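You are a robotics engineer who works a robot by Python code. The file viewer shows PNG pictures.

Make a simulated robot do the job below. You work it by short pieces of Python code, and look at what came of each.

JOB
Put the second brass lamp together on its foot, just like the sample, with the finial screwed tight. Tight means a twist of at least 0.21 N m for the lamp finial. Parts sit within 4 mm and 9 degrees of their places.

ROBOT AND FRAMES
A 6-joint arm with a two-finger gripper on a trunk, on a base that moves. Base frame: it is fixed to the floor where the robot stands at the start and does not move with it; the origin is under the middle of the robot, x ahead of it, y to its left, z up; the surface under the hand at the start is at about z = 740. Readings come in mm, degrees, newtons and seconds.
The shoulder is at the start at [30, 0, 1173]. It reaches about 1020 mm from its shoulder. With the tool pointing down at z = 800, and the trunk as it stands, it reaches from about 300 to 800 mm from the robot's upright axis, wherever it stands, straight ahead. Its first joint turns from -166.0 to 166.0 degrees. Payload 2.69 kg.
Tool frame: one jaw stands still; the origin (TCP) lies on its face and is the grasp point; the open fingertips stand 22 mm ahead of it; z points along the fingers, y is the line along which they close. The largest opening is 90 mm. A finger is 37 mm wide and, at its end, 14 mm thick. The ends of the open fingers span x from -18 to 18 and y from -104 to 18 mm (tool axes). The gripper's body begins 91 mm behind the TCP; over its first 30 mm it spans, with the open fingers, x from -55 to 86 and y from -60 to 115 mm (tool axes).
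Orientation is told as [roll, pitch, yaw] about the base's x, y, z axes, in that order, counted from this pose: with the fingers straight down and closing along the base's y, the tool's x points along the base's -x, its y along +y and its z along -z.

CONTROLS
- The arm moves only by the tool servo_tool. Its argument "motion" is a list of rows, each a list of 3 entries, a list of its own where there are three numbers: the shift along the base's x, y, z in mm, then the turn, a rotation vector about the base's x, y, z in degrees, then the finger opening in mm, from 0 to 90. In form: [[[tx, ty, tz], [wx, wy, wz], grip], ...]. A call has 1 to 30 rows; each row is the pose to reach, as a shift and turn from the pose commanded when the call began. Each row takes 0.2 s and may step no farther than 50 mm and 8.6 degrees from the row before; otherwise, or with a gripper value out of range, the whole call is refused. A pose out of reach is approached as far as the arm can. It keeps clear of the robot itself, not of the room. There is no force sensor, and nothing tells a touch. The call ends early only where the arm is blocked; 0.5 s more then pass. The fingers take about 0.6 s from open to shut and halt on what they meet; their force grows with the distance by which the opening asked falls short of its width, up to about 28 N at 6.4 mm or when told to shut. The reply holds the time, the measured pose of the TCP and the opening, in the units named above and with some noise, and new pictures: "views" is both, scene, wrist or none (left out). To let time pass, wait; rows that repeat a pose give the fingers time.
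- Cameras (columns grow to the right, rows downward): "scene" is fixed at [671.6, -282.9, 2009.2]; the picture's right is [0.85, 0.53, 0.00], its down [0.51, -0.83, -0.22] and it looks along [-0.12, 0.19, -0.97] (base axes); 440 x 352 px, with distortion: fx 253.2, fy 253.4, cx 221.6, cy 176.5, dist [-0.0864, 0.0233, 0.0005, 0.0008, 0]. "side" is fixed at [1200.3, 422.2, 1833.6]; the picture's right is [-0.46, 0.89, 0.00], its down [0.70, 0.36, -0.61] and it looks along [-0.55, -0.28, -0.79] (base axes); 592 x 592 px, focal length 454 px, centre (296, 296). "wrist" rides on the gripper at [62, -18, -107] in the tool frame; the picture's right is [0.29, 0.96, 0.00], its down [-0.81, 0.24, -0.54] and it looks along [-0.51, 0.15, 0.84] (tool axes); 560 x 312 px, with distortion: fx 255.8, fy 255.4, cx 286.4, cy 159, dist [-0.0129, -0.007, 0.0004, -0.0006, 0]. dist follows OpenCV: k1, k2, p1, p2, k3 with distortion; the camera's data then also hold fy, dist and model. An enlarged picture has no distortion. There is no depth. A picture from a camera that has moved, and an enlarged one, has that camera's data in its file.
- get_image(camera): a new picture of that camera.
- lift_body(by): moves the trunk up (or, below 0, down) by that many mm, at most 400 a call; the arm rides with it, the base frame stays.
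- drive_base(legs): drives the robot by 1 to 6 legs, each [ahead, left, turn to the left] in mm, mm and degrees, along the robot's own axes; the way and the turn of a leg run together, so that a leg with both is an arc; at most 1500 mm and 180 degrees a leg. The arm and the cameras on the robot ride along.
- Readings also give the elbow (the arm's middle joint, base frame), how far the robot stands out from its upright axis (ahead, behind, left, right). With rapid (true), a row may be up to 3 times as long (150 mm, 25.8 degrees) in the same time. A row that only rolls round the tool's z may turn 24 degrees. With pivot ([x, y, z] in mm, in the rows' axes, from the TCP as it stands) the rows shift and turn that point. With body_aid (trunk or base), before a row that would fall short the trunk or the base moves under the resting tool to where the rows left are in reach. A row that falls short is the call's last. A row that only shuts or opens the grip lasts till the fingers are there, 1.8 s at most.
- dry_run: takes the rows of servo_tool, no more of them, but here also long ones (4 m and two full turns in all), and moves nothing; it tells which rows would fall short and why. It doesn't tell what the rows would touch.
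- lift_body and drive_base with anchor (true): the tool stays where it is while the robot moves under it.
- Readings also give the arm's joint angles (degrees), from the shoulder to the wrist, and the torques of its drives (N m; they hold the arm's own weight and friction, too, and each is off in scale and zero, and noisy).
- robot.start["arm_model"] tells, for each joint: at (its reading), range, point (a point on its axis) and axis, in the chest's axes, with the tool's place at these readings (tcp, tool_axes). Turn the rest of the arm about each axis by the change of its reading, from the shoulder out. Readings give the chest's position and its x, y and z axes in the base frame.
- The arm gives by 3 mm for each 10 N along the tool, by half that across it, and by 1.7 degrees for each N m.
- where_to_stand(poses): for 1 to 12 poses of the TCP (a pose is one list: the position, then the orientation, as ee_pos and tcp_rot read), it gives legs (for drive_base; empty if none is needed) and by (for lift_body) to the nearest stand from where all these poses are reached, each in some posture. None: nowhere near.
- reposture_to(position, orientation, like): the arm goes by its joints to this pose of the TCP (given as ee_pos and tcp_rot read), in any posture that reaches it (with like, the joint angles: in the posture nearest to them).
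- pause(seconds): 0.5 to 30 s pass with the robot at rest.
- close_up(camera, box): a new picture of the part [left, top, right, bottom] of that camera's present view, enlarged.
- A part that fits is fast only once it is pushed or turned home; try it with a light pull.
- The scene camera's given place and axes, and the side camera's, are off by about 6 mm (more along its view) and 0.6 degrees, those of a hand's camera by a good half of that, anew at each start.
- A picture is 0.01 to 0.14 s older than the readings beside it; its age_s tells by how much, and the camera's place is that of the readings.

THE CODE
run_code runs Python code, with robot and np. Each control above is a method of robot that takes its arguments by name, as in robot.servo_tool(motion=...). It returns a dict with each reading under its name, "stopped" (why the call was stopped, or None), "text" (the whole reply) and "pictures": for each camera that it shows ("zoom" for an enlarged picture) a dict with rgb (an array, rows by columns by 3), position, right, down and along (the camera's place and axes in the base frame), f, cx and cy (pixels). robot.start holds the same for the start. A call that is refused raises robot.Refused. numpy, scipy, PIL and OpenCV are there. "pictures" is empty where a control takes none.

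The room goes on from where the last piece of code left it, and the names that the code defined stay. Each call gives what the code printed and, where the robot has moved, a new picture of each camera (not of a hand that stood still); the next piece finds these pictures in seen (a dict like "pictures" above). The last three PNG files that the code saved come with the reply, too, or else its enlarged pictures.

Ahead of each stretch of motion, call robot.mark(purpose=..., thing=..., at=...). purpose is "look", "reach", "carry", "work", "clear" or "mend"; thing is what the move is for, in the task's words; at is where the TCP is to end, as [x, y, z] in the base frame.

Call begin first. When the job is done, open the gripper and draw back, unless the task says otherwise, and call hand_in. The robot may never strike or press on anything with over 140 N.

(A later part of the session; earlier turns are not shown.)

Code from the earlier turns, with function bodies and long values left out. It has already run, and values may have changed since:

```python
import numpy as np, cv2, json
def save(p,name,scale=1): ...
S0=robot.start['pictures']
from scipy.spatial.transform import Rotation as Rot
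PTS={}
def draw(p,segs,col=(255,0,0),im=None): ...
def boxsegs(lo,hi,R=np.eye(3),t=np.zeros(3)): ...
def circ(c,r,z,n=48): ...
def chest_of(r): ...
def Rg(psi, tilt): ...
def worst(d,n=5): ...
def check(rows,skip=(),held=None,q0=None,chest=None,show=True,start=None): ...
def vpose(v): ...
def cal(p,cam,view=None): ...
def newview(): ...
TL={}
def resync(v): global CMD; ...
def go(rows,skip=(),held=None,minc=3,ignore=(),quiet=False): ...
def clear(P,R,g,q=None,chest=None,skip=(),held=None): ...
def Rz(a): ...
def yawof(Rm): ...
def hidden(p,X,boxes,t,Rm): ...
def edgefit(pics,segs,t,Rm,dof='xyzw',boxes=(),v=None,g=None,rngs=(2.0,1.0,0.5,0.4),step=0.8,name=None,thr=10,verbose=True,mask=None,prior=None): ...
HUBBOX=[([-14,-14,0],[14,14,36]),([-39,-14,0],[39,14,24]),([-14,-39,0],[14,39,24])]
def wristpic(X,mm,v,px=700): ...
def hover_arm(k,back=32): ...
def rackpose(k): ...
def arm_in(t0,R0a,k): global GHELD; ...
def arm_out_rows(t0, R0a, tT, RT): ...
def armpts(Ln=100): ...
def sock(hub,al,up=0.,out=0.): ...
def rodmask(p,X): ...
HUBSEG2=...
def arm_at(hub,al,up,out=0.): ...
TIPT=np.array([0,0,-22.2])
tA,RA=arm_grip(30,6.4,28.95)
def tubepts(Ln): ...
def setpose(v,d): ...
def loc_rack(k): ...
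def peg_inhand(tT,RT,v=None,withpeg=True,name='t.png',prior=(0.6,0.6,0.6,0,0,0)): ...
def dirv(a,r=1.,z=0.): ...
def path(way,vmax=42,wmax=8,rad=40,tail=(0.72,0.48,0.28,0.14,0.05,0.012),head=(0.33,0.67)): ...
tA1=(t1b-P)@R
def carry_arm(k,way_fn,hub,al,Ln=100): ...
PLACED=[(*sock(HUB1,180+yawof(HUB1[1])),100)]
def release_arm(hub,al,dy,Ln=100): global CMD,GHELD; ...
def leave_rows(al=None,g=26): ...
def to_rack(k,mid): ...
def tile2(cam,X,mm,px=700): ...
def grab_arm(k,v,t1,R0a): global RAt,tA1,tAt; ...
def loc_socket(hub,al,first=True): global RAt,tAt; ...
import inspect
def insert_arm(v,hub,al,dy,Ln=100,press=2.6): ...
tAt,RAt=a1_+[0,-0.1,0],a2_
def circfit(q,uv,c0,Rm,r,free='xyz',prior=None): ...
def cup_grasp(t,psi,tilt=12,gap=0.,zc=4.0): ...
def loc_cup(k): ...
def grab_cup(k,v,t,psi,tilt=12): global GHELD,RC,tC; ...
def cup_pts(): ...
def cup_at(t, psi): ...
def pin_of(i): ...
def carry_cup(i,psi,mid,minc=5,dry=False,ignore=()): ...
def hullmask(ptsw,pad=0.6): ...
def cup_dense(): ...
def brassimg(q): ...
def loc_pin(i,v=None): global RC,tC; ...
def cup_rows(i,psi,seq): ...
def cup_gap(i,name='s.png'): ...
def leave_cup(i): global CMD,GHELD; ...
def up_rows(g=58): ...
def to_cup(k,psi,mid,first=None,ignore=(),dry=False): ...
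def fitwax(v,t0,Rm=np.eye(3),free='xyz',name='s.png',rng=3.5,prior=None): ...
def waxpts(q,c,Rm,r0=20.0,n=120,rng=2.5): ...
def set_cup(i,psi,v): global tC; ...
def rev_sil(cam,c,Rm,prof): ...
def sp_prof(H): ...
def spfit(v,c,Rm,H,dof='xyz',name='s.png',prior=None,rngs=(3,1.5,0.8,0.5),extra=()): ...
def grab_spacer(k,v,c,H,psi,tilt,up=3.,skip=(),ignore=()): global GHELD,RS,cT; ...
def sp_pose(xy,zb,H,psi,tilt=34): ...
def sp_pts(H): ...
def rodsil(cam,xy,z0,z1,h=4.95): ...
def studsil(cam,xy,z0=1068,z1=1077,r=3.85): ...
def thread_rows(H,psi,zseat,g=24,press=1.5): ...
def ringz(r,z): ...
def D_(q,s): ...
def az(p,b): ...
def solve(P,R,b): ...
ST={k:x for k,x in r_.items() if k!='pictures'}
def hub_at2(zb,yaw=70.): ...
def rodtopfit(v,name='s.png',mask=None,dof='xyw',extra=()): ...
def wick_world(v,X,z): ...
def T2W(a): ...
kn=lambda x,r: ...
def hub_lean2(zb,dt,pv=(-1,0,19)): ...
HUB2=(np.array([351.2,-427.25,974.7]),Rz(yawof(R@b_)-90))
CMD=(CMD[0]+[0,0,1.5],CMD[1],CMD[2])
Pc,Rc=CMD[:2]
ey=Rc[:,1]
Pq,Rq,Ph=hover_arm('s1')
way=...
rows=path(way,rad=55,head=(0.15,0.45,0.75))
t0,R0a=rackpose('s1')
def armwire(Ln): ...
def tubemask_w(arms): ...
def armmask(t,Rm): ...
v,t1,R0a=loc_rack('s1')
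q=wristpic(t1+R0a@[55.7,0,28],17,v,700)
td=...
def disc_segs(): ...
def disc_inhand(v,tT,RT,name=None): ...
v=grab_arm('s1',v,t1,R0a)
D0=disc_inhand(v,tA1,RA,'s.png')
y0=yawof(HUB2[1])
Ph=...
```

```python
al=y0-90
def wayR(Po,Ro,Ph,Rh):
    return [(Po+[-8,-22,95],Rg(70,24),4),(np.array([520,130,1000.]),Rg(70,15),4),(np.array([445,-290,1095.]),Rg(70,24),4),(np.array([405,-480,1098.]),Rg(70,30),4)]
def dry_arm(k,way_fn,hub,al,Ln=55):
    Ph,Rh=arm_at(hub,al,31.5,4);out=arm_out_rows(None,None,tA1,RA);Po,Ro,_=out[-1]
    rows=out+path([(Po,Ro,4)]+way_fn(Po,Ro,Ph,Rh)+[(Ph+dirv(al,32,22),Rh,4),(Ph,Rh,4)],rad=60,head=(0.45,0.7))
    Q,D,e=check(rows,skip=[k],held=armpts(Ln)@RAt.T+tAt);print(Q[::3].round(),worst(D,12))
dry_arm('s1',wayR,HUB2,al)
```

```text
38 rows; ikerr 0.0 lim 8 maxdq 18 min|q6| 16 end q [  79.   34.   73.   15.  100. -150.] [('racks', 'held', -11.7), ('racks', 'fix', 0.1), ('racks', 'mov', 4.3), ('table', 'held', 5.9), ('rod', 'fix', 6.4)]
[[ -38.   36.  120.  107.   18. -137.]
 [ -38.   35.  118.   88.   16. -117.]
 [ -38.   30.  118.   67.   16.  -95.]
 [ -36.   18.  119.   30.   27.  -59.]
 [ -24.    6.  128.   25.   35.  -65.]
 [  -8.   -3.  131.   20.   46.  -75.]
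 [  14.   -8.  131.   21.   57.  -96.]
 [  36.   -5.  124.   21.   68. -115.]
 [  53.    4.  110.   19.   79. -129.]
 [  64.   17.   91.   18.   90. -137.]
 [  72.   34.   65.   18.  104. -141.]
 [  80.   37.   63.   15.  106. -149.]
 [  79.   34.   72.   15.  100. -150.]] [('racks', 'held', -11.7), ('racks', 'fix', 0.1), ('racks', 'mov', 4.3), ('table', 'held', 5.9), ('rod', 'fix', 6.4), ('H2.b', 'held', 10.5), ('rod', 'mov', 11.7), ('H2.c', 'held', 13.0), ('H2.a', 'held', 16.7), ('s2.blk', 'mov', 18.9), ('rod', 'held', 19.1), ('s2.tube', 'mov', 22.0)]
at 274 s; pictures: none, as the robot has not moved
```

```python
def disc_in(v,d0,RT,name=None,rngs=(1.0,0.6,0.35)):
    P,R=vpose(v);Rm=R@RT;c=P+R@d0;q=wristpic(c+[0,0,2],17,v,700)
    def arc(r,z,a0,a1,n=25): a=np.radians(np.linspace(a0,a1,n));return np.c_[r*np.cos(a),r*np.sin(a),np.full(n,z)]
    sg=[arc(11.03,-1.7,-75,88,40),arc(10.25,0,-140,146,70),arc(10.95,-0.5,112,146),arc(10.95,-0.5,-140,-100),arc(3.85,0,-70,80)]
    qg=dict(q,rgb=np.clip((np.asarray(q['rgb'])/255.)**0.7*255,0,255).astype(np.uint8))
    td,_=edgefit([qg],sg,c,Rm,'xyz',(),v,rngs=rngs,step=0.4,thr=4,prior=[.3,.6,.6,0,0,0],verbose=False,name=name)
    return (td-P)@R
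def loc_socket_s(hub,al,first=True):
    global tAt,RAt
    v=newview()
    _,tA2=peg_inhand(tAt,RAt,v,withpeg=False,name='s.png',prior=(.5,.3,.5,0,0,0))
    if first:
        d=(disc_in(v,D0,RA,'u.png')-D0)@RA;print('disc moved in hand',d);tAt=tA2
    P,R=vpose(v);ta=P+R@tA2;Rm=R@RAt
    qw=wristpic(hub[0]+Rz(al)@[20,0,26],50,v,900);am=armmask(ta,Rm);tm=tubemask_w(PLACED)
    def mask(p,X):
        ok=am(p,X)&rodmask(p,X)&tm(p,X)
        for t,Rr,_ in PLACED: ok&=~hidden(p,(X-t)@Rr,[([-9,-9,-1],[9,9,27])],t,Rr)
        return ok
    th_,Rh_=edgefit([qw],HUBSEG2,hub[0],hub[1],'xyzw',HUBBOX,v,rngs=(3,2,1.2,0.8,0.4),mask=mask,name='t.png',prior=[1,1,1,0,0,1])
    setpose(v,th_-hub[0]);P,R=vpose(v);dy=(yawof(Rh_)-yawof(hub[1])+180)%360-180
    tip=P+R@(tA2+RAt@TIPT);s_,Rs_=sock(hub,al+dy)
    print('hub turned %.2f'%dy,'| tip - socket (out,left,up)',(tip-s_)@Rs_,'| attitude',np.degrees(Rot.from_matrix(Rs_.T@R@RAt).as_rotvec()),'true-cmd',P-CMD[0])
    return v,tA2,dy
loc_socket_l=loc_socket;loc_socket=loc_socket_s
D0=disc_in(v,D0,RA,'s.png');print((D0-tA1)@RA)
def wayR(Po,Ro,Ph,Rh):
    return [(Po+[-5,-22,95],Rg(70,24),4),(np.array([545,130,1000.]),Rg(70,15),4),(np.array([455,-280,1095.]),Rg(70,24),4),(np.array([405,-480,1098.]),Rg(70,30),4)]
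carry_arm('s1',wayR,HUB2,al,55)
v,tA2,dy=loc_socket(HUB2,al)
```

```text
[56.04 -0.97 27.33]
38 rows; ikerr 0.0 lim 8 maxdq 18 min|q6| 16 end q [  79.   34.   73.   15.  100. -150.] [('racks', 'held', -11.7), ('racks', 'fix', 0.1), ('racks', 'mov', 4.3), ('table', 'held', 5.9), ('rod', 'fix', 6.4)]
t 283.7 pos [ 331.34 -459.19 1056.37] err [ 0.5  0.7 -1.2] [-0.    0.18  0.03] ee-cam [-1.9  0.2 -1.8] grip 15.1 q [  78.8   32.3   74.5   15.2   99.  -149.7] tau [1.33, -25.87, 0.56, -10.26, 0.14, 0.83, 0.16] stopped None
in hand shift (arm axes) [2.19 0.26 2.05]
disc moved in hand [0.31 0.33 0.2 ]
edgefit [ 351.38 -426.4   974.02] [-20.53   0.     0.  ] moved [ 0.18  0.85 -0.68] n [219] med 0.03 sd [0.06 0.12 0.14 0.07]
hub turned -0.16 | tip - socket (out,left,up) [ 6.48 -0.41  9.9 ] | attitude [-0.17 -0.03  0.16] true-cmd [-0.68 -0.03 -1.42]
at 284 s; pictures: scene, wrist, side, s.png, u.png, t.png
```

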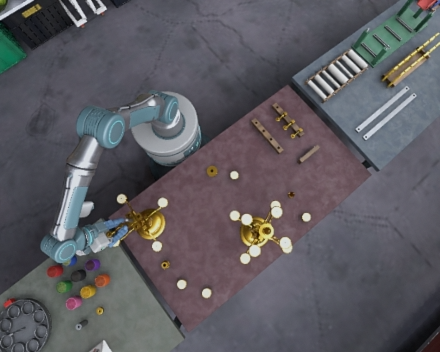

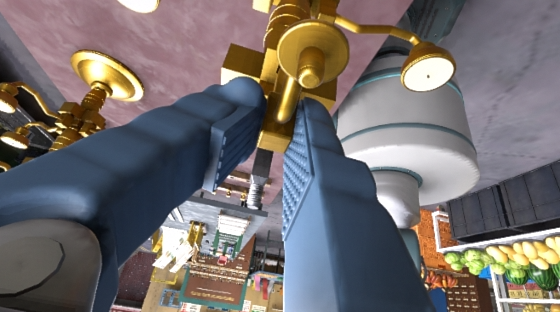

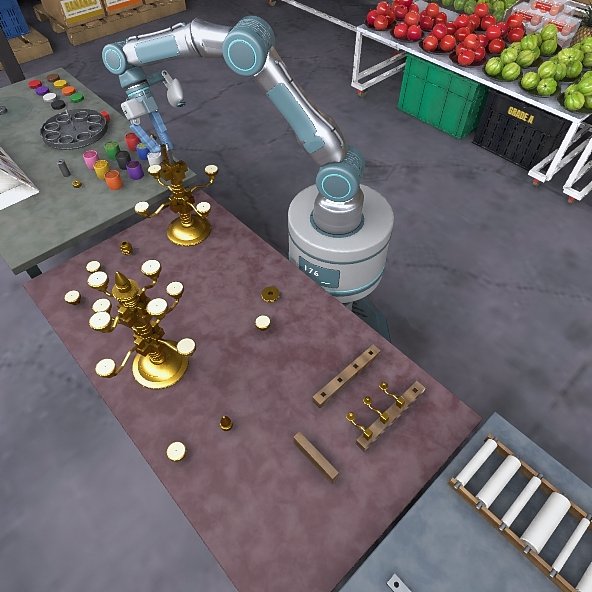

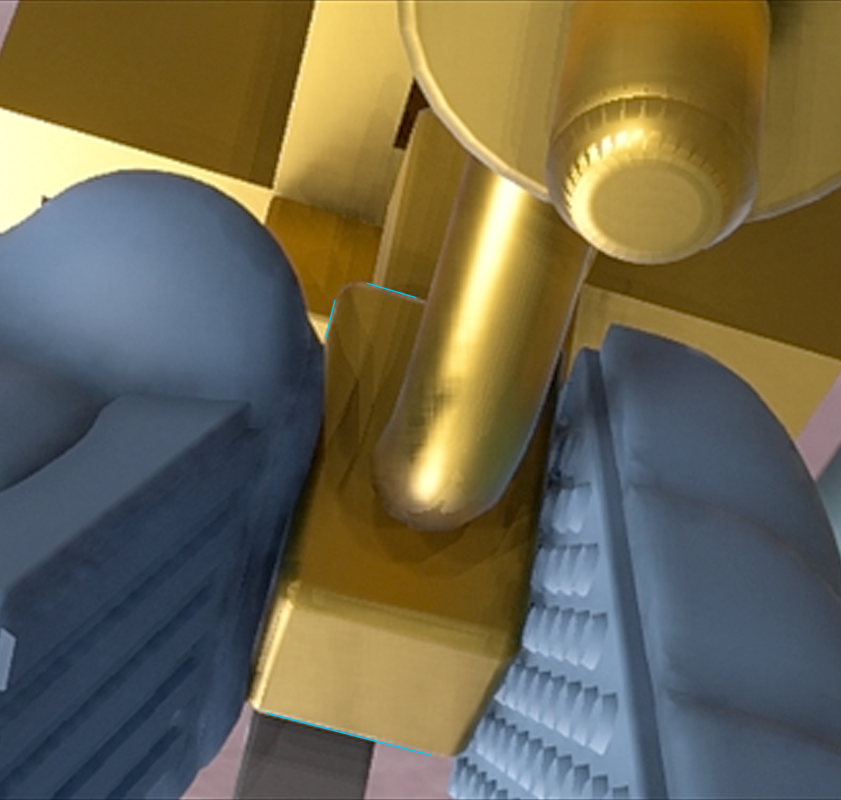

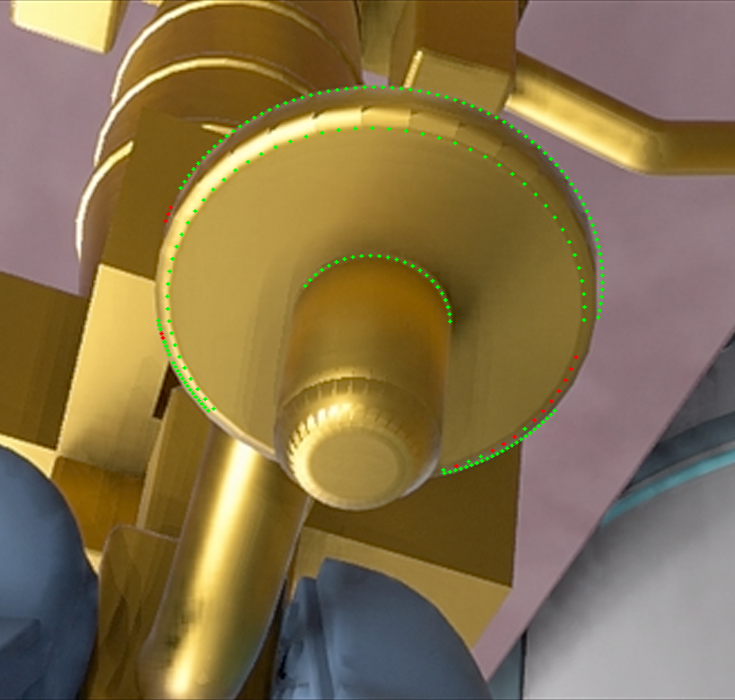

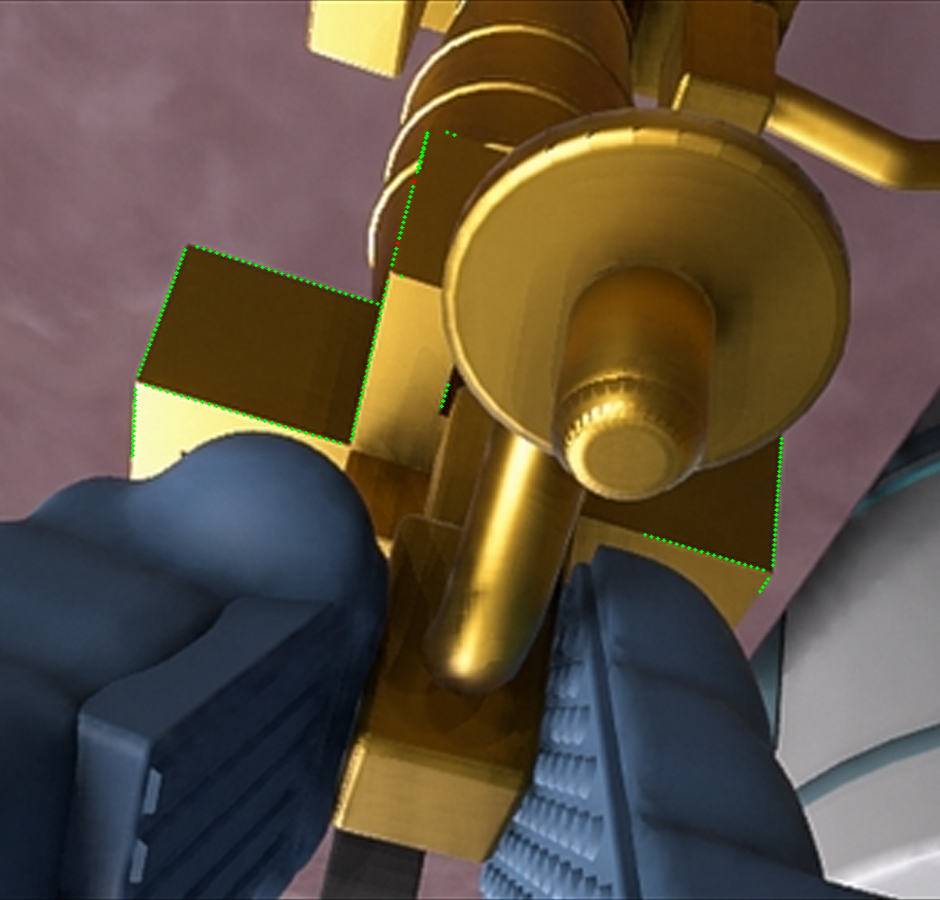

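```python
P,R=vpose(v);Rm=R@RA
def wire(t): return [s@Rm.T+t for s in [circ([55,0],11,26.1,32),circ([55,0],3.7,34.8,16)]+boxsegs([-8,-8,0],[8,8,26])[:12]+boxsegs([-5.2,-5.2,-21],[5.2,5.2,0])]
ta=P+R@tA1;tb=P+R@tAt
ims=[]
for cam in('side','scene'):
    q=tile2(cam,ta+Rm@[22,0,0],58,900);q=dict(q,rgb=np.clip((np.asarray(q['rgb'])/255.)**0.7*255,0,255).astype(np.uint8));TL[cam]=q
    hs=[s@HUB2[1].T+HUB2[0] for s in HUBSEG2]
    a=D_(q,wire(ta)+hs);save(np.hstack([a[:900,:900],q['rgb'][:900,:900]]),'s.png' if cam=='side' else 't.png')
```

```text
at 284 s; pictures: s.png, t.png
```

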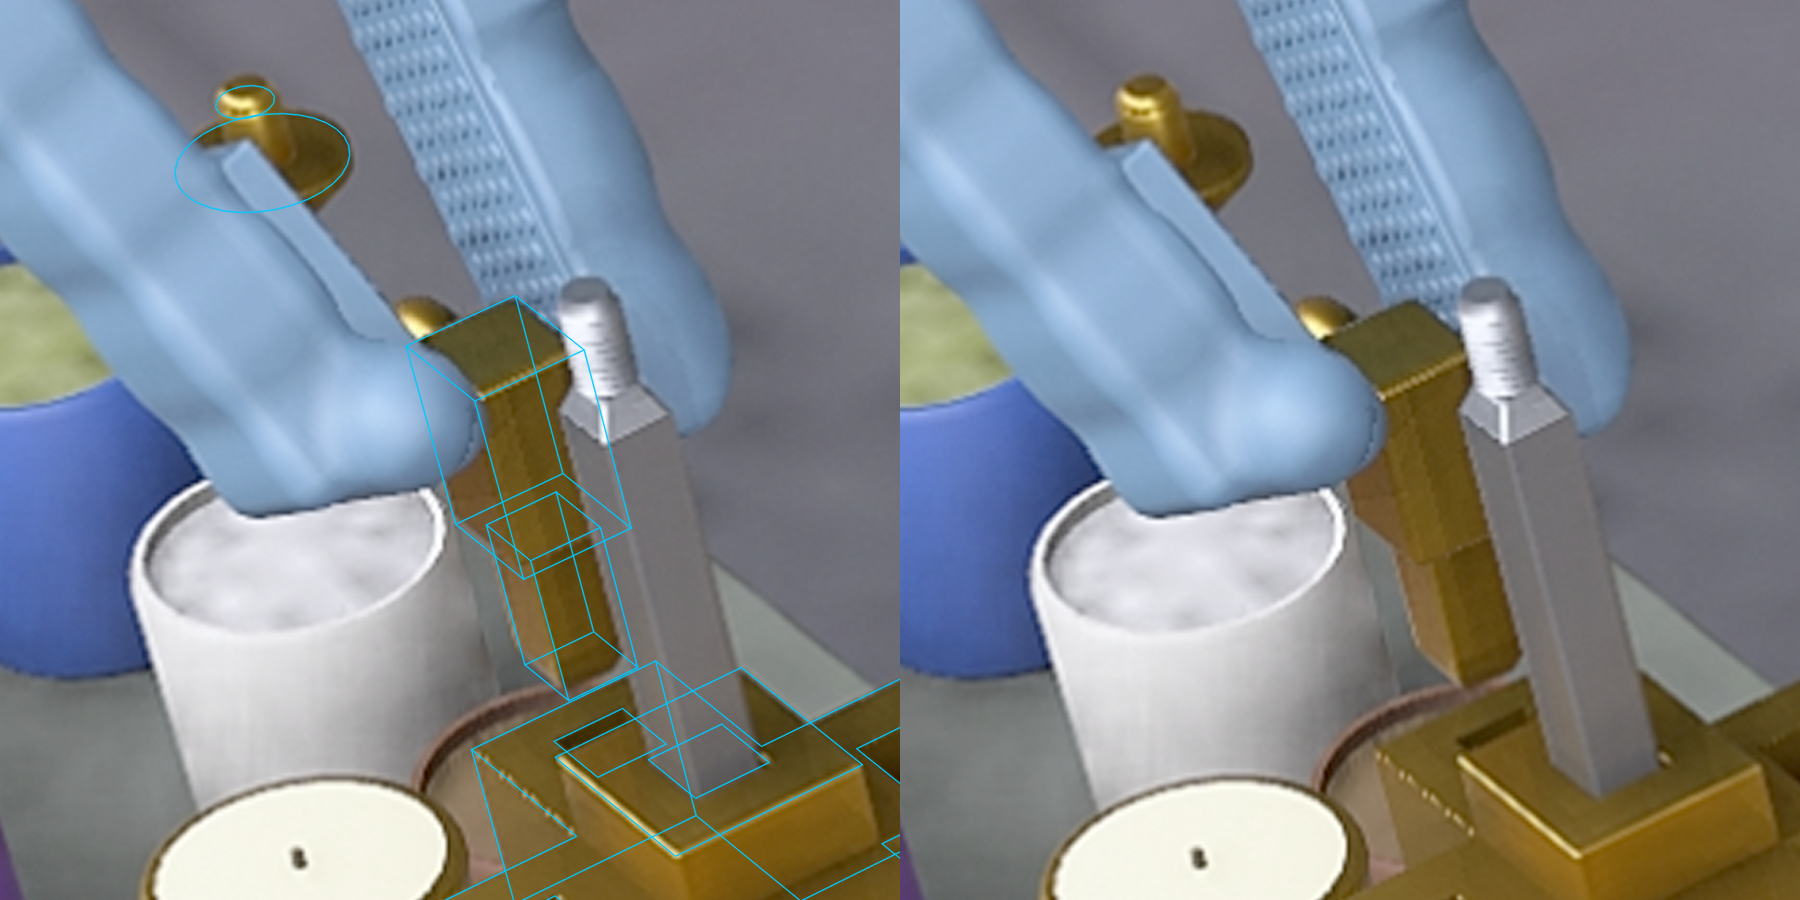

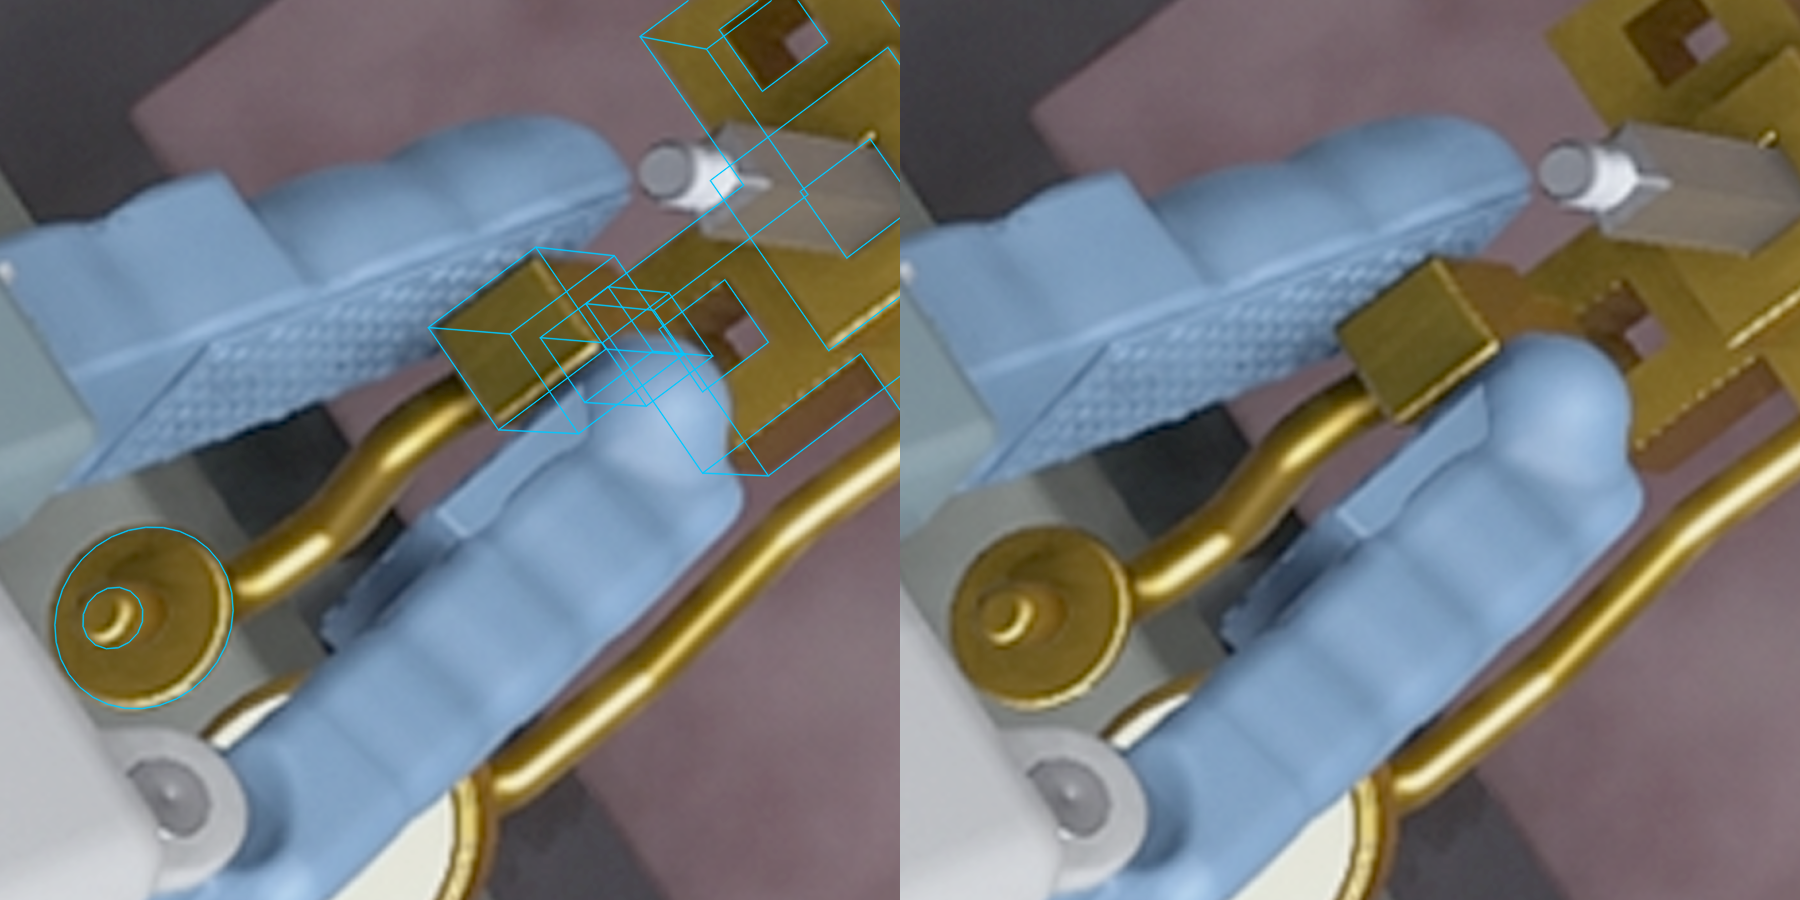

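```python
def loc_socket(hub,al,first=True):
    global tAt,RAt
    v=newview();ref=tA1 if first else tAt
    _,tA2=peg_inhand(ref,RAt,v,withpeg=False,name='s.png',prior=(.5,.3,.5,0,0,0))
    los=np.array([62,-18,-107.])-(ref+RA@[0,0,13]);los/=np.linalg.norm(los);d=tA2-ref;tA2=ref+d-los*(d@los)
    if first:
        dd=disc_in(v,D0,RA)-D0;tA2=tA2+los*np.clip(dd@los,-.4,.4);print('disc moved in hand',dd@RA,'block',(tA2-tA1)@RA);tAt=tA2
    P,R=vpose(v);ta=P+R@tA2;Rm=R@RAt
    qw=wristpic(hub[0]+Rz(al)@[20,0,26],50,v,900);am=armmask(ta,Rm);tm=tubemask_w(PLACED)
    def mask(p,X):
        ok=am(p,X)&rodmask(p,X)&tm(p,X)
        for t,Rr,_ in PLACED: ok&=~hidden(p,(X-t)@Rr,[([-9,-9,-1],[9,9,27])],t,Rr)
        return ok
    th_,Rh_=edgefit([qw],HUBSEG2,hub[0],hub[1],'xyzw',HUBBOX,v,rngs=(3,2,1.2,0.8,0.4),mask=mask,name='t.png',prior=[1,1,1,0,0,1])
    setpose(v,th_-hub[0]);P,R=vpose(v);dy=(yawof(Rh_)-yawof(hub[1])+180)%360-180
    tip=P+R@(tA2+RAt@TIPT);s_,Rs_=sock(hub,al+dy)
    print('hub turned %.2f'%dy,'| tip - socket (out,left,up)',(tip-s_)@Rs_,'| attitude',np.degrees(Rot.from_matrix(Rs_.T@R@RAt).as_rotvec()),'true-cmd',P-CMD[0])
    return v,tA2,dy
v,tA2,dy=loc_socket(HUB2,al)
v,gap,dy=insert_arm(v,HUB2,al,dy,55)
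```

```text
in hand shift (arm axes) [2.14 0.26 2.02]
disc moved in hand [0.3  0.33 0.2 ] block [0.05 0.07 0.61]
edgefit [ 351.38 -426.41  974.02] [-20.53   0.     0.  ] moved [ 0.18  0.84 -0.68] n [220] med 0.04 sd [0.06 0.13 0.15 0.08]
hub turned -0.17 | tip - socket (out,left,up) [ 4.33 -0.61  8.46] | attitude [-0.17 -0.03  0.17] true-cmd [-0.68 -0.01 -1.42]
9 rows; ikerr 0.0 lim 16 maxdq 1 min|q6| 95 end q [  79.   33.   78.   15.   95. -150.] [('H2.b', 'fix', 0.5), ('H2.c', 'fix', 2.6), ('rod', 'fix', 3.3), ('H2.b', 'mov', 7.2), ('rod', 'mov', 7.9)]
t 286.3 pos [ 331.99 -456.4  1026.22] err [-0.1 -0.3  3.3] [0.04 0.27 0.33] ee-cam [-0.2  0.7  0.2] grip 15.1 q [  78.6   33.1   78.    15.1   94.9 -150.6] tau [1.31, -23.28, 0.64, -9.75, 0.0, -0.26, 0.2] stopped None
in hand shift (arm axes) [2.12 0.04 1.42]
edgefit [ 350.79 -427.3   975.25] [-20.43   0.     0.  ] moved [-0.41 -0.05  0.55] n [108] med 0.05 sd [0.08 0.19 0.22 0.1 ]
hub turned -0.07 | tip - socket (out,left,up) [ -0.15  -0.23 -21.93] | attitude [-0.18  0.02  0.1 ] true-cmd [0.17 0.05 2.88]
seat gap 0.35 [-0.14 -0.16  0.27]
at 286 s; pictures: scene, wrist, side, s.png, t.png
```

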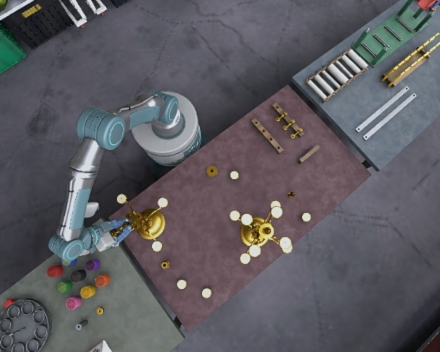

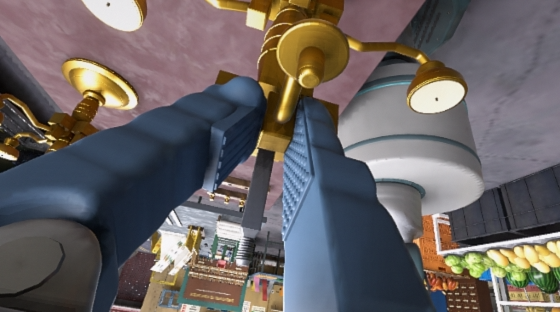

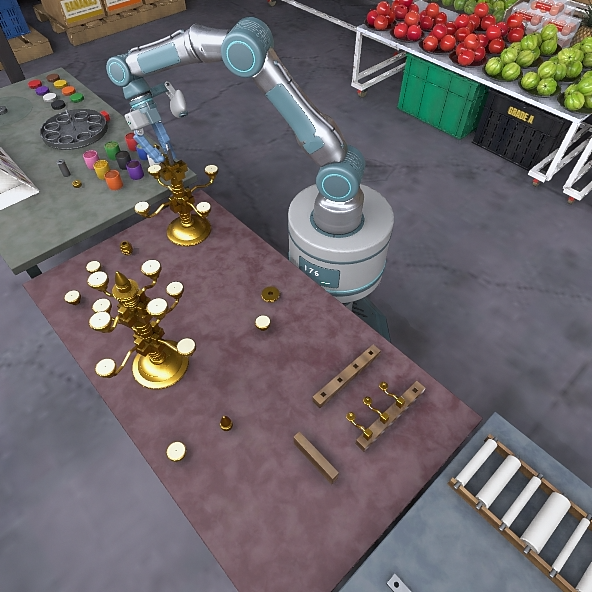

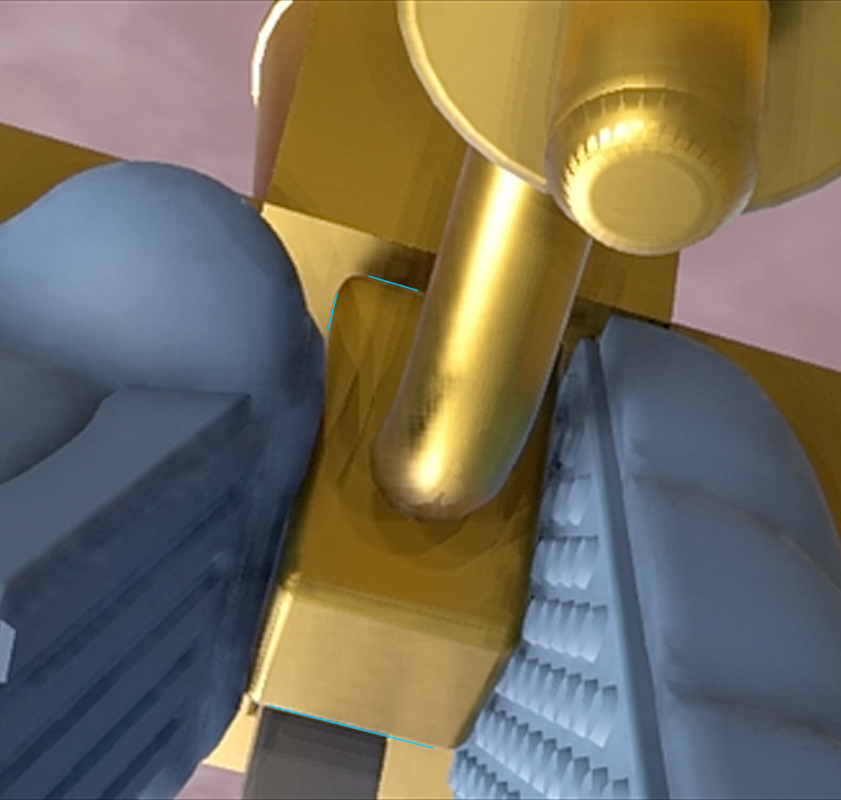

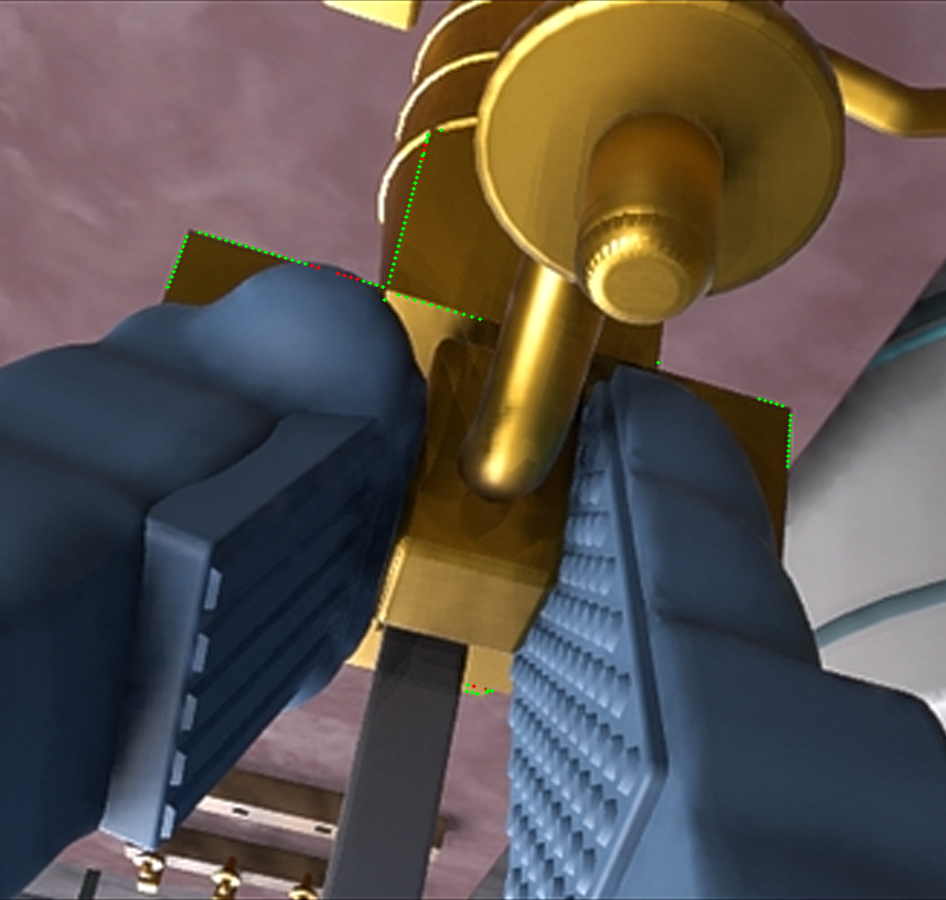

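```python
def grab_arm(k,v,t1,R0a):
    global tA1,tAt,RAt,D0
    t0,_=rackpose(k);los=cal(S0['wrist'],'wrist',v)['position']-(t0+[0,0,15]);los/=np.linalg.norm(los);d=t1-t0;t1=t0+d-0.8*los*(d@los)
    PTS[k+'top']=t1+R0a@[0,0,26]-[0,0,0.5]
    resync(v);arm_in(t1+[0,0,0.2],R0a,k)
    v,t1b,_=loc_rack(k);P,R=vpose(v);d=t1b-t1;t1b=t1+d-0.8*los*(d@los);tA1=(t1b-P)@R;print('in hand (arm axes)',(tA1-tA)@RA)
    resync(v);tAt,RAt=tA1,RA.copy();D0=disc_in(v,tA1+RA@[55.7,-0.7,27],RA,rngs=(1.6,1.0,0.6,0.35));print('disc',(D0-tA1)@RA);return v
release_arm(HUB2,al,dy,55)
def backR(Rq):
    Pc=CMD[0]
    return [(np.array([400,-480,1115.]),Rg(70,28),30),(np.array([460,-270,1095.]),Rg(70,22),30),(np.array([570,130,965.]),Rg(70,14),30)]
def dry_rack(k,mid):
    Pq,Rq,Ph=hover_arm(k);rows=path(leave_rows()+mid(Rq)+[(Ph+[-25,-55,80],Rq,30),(Ph,Rq,30)],rad=55);Q,D,e=check(rows);print(Q[::3].round(),worst(D,10));return D
D=dry_rack('s2',backR)
to_rack('s2',backR)
v,t1,R0a=loc_rack('s2')
```

```text
33 rows; ikerr 0.1 lim 8 maxdq 11 min|q6| 21 end q [ -31.   34.  117.   85.   21. -119.] [('A55_-110.blk', 'fix', 1.2), ('A55_-110.tube', 'fix', 5.7), ('rod', 'fix', 9.5), ('A55_-110.blk', 'mov', 9.6), ('H2.b', 'fix', 12.3)]
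[[  79.   33.   78.   15.   94. -151.]
 [  79.   36.   64.   16.  105. -147.]
 [  70.   29.   71.   17.  100. -140.]
 [  60.   14.   95.   17.   87. -134.]
 [  48.    4.  111.   19.   76. -124.]
 [  31.   -1.  123.   20.   64. -111.]
 [  11.   -1.  128.   20.   52.  -93.]
 [  -7.    6.  127.   22.   42.  -79.]
 [ -18.   13.  126.   42.   31.  -87.]
 [ -28.   25.  122.   73.   23. -109.]
 [ -30.   33.  117.   84.   21. -118.]
 [ -31.   34.  117.   85.   21. -119.]] [('A55_-110.blk', 'fix', 1.2), ('A55_-110.tube', 'fix', 5.7), ('rod', 'fix', 9.5), ('A55_-110.blk', 'mov', 9.6), ('H2.b', 'fix', 12.3), ('s2.blk', 'fix', 13.0), ('s2.tube', 'fix', 13.1), ('A55_-110.tube', 'mov', 14.1), ('H2.c', 'fix', 14.5), ('A55_-110.disc', 'fix', 16.3)]
33 rows; ikerr 0.1 lim 8 maxdq 11 min|q6| 21 end q [ -31.   34.  117.   85.   21. -119.] [('A55_-110.blk', 'fix', 1.2), ('A55_-110.tube', 'fix', 5.7), ('rod', 'fix', 9.5), ('A55_-110.blk', 'mov', 9.6), ('H2.b', 'fix', 12.3)]
t 294.9 pos [626.51 407.09 819.37] err [ 0.8 -0.  -1.6] [-0.32  0.23 -0.29] ee-cam [ 0.8 -0.1 -0.4] grip 30.0 q [ -30.8   33.8  117.2   85.1   20.5 -119.1] tau [0.99, -22.19, 0.37, -7.25, 0.05, 0.4, 0.19] stopped None
edgefit [ 1.42  0.32 -0.59] [0. 0. 0.] moved [ 1.42  0.32 -0.59] n [238, 253] med 0.04 sd [0.06 0.19 0.17]
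block vs plan [-0.44 -0.11 -0.28] true-cmd [-0.25 -0.41 -1.24]
at 295 s; pictures: scene, wrist, side, t.png
```

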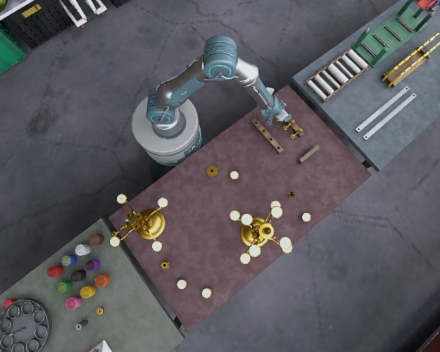

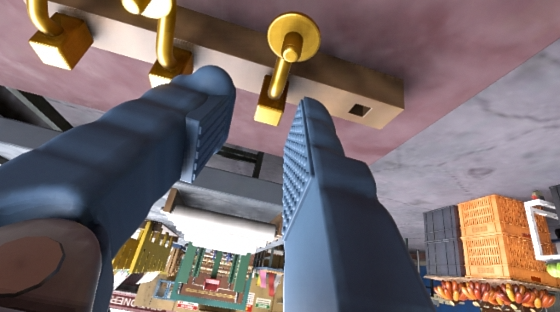

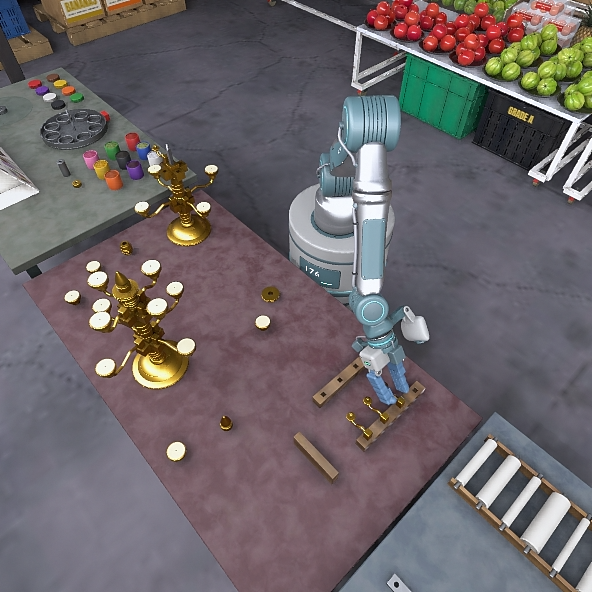

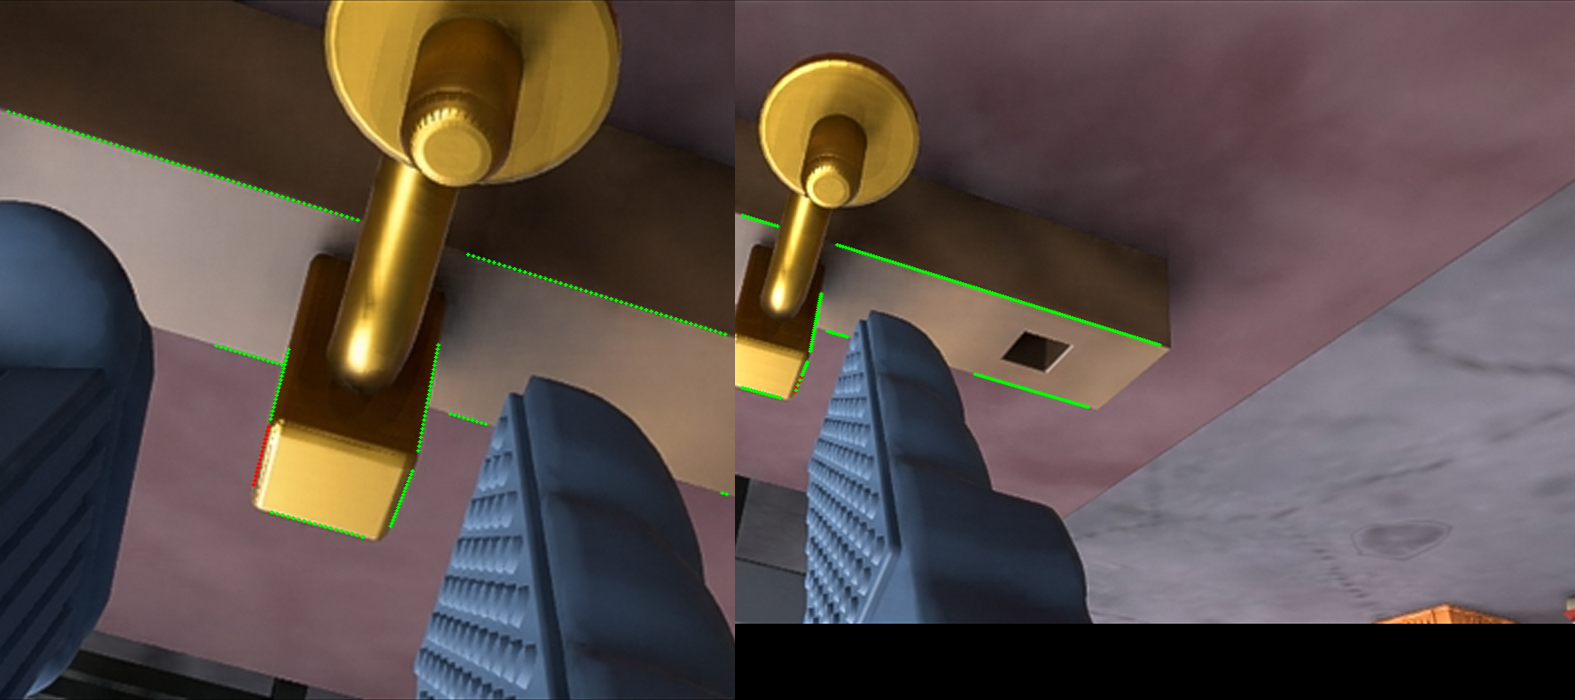

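```python
v=grab_arm('s2',v,t1,R0a);assert 14<ST['gripper_width']<16.5
al=y0+180
def wayN(Po,Ro,Ph,Rh):
    return [(Po+[-8,-22,95],Rg(66,24),4),(np.array([555,110,1000.]),Rg(40,16),4),(np.array([420,-230,1095.]),Rg(5,24),4),(np.array([305,-352,1098.]),Rg(-16,30),4)]
dry_arm('s2',wayN,HUB2,al)
```

```text
7 rows; ikerr 0.0 lim 30 maxdq 2 min|q6| 20 end q [ -31.   38.  114.   90.   21. -124.] [('racks', 'fix', 0.7), ('racks', 'mov', 4.0), ('s2.tube', 'mov', 4.4), ('s2.tube', 'fix', 4.5), ('s3.blk', 'mov', 14.0)]
t 297.0 pos [635.57 423.69 795.66] err [0.2 1.  1.1] [0.26 0.02 0.41] ee-cam [ 0.7  0.9 -1.7] grip 15.1 q [ -31.6   38.2  114.1   90.    20.6 -123.9] tau [0.76, -24.32, 0.62, -6.95, 0.11, 0.49, 0.2] stopped None
edgefit [-0.23  0.2  -0.17] [0. 0. 0.] moved [-0.23  0.2  -0.17] n [185, 262] med 0.09 sd [0.08 0.33 0.27]
block vs plan [-0.05  0.03  0.18] true-cmd [0.76 1.29 0.41]
in hand (arm axes) [ 1.57 -0.06 -0.38]
disc [55.68 -1.2  27.46]
36 rows; ikerr 0.1 lim 12 maxdq 14 min|q6| 19 end q [ 85.   4. 116.  35.  52. -84.] [('racks', 'held', -11.8), ('racks', 'fix', 2.4), ('rod', 'fix', 5.6), ('table', 'held', 6.2), ('racks', 'mov', 6.5)]
[[ -32.   38.  114.   90.   21. -124.]
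 [ -32.   37.  112.   73.   19. -106.]
 [ -32.   33.  112.   58.   21.  -90.]
 [ -31.   21.  113.   27.   28.  -55.]
 [ -22.    9.  124.   21.   32.  -48.]
 [  -9.   -1.  130.   16.   38.  -46.]
 [   9.  -11.  134.   17.   44.  -52.]
 [  32.  -16.  134.   21.   51.  -65.]
 [  54.  -14.  128.   24.   58.  -76.]
 [  73.   -9.  123.   29.   60.  -83.]
 [  88.   -2.  117.   34.   59.  -86.]
 [  86.    3.  116.   35.   53.  -85.]
 [  85.    4.  116.   35.   52.  -84.]] [('racks', 'held', -11.8), ('racks', 'fix', 2.4), ('rod', 'fix', 5.6), ('table', 'held', 6.2), ('racks', 'mov', 6.5), ('H2.a', 'held', 10.5), ('rod', 'mov', 10.7), ('H2.c', 'held', 13.0), ('H2.b', 'held', 16.7), ('rod', 'held', 19.0), ('s3.blk', 'mov', 19.8), ('A55_-110.blk', 'held', 20.7)]
at 297 s; pictures: scene, wrist, side, t.png
```

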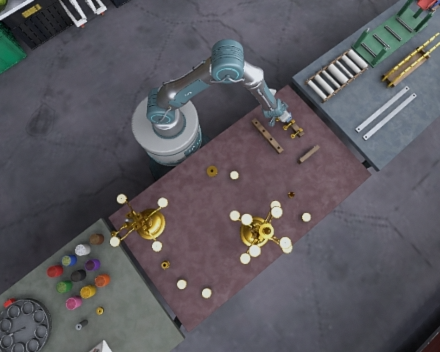

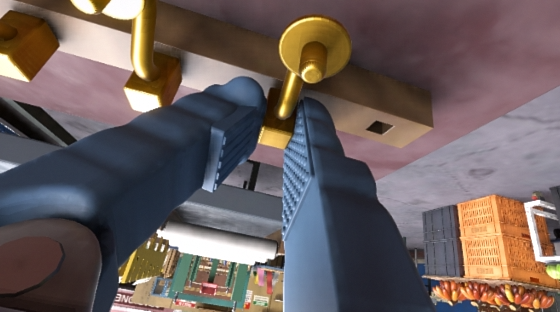

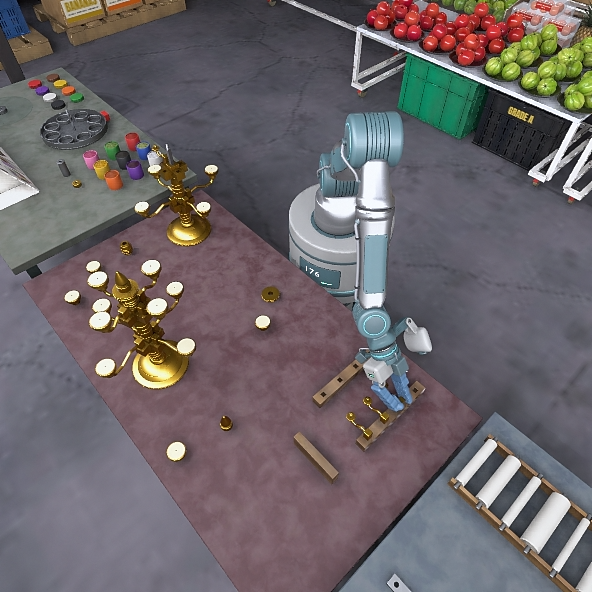

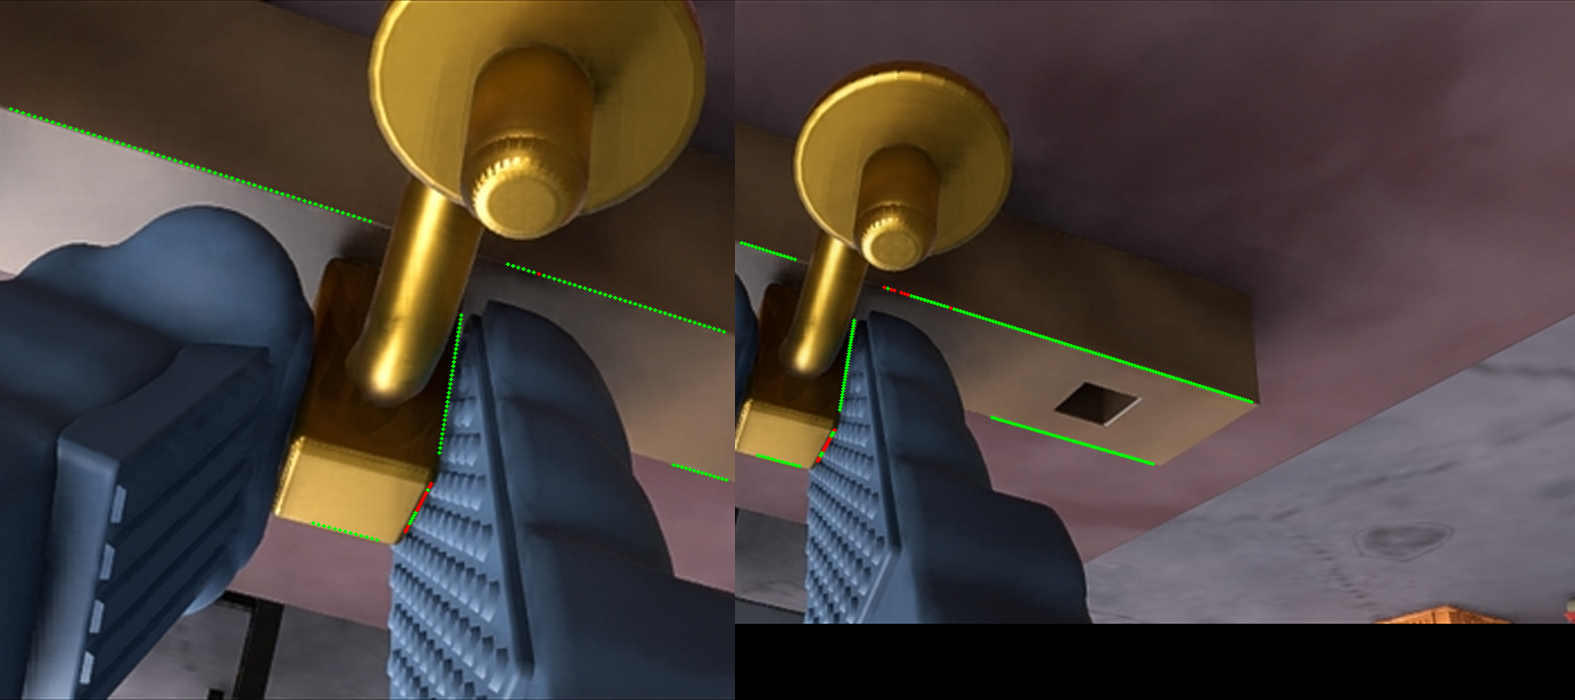

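```python
def wayN(Po,Ro,Ph,Rh):
    return [(Po+[-8,-22,95],Rg(66,24),4),(np.array([570,100,1000.]),Rg(40,16),4),(np.array([440,-235,1092.]),Rg(5,24),4),(np.array([305,-352,1098.]),Rg(-16,30),4)]
carry_arm('s2',wayN,HUB2,al,55)
v,tA2,dy=loc_socket(HUB2,al)
def sidecheck(v,cam='side',name='s.png'):
    P,R=vpose(v);Rm=R@RAt;ta=P+R@tAt
    q=tile2(cam,ta+Rm@[15,0,-8],52,800);q=dict(q,rgb=np.clip((np.asarray(q['rgb'])/255.)**0.7*255,0,255).astype(np.uint8))
    w=[s@Rm.T+ta for s in [circ([55.5,0],11,26.4,32)]+boxsegs([-7.6,-7.6,0],[7.6,7.6,26])+boxsegs([-5.2,-5.2,-20],[5.2,5.2,0])]
    a=D_(q,w+[s@HUB2[1].T+HUB2[0] for s in HUBSEG2]);save(np.hstack([a[:800,:800],q['rgb'][:800,:800]]),name)
sidecheck(v)
```

```text
36 rows; ikerr 0.0 lim 14 maxdq 14 min|q6| 19 end q [ 85.   4. 116.  35.  52. -84.] [('racks', 'held', -11.8), ('racks', 'fix', 2.4), ('rod', 'fix', 5.6), ('table', 'held', 6.2), ('racks', 'mov', 6.5)]
t 305.8 pos [ 319.18 -408.06 1058.69] err [-0.3 -1.1 -0.8] [-0.22  0.01 -0.02] ee-cam [ 0.1  1.  -0.3] grip 15.1 q [ 84.5   3.1 116.6  35.1  51.7 -84.4] tau [-0.17, -13.21, 0.75, -11.3, 0.53, -0.13, 0.17] stopped None
in hand shift (arm axes) [1.48 0.02 1.68]
disc moved in hand [0.12 0.28 0.12] block [-0.14 -0.13  0.56]
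edgefit [ 350.87 -427.11  974.81] [-20.1   0.    0. ] moved [-0.33  0.14  0.11] n [223] med 0.03 sd [0.12 0.06 0.15 0.07]
hub turned 0.26 | tip - socket (out,left,up) [3.43 0.5  8.79] | attitude [ 0.15  0.08 -0.37] true-cmd [ 0.13 -0.73 -1.09]
at 306 s; pictures: scene, wrist, side, t.png, s.png
```

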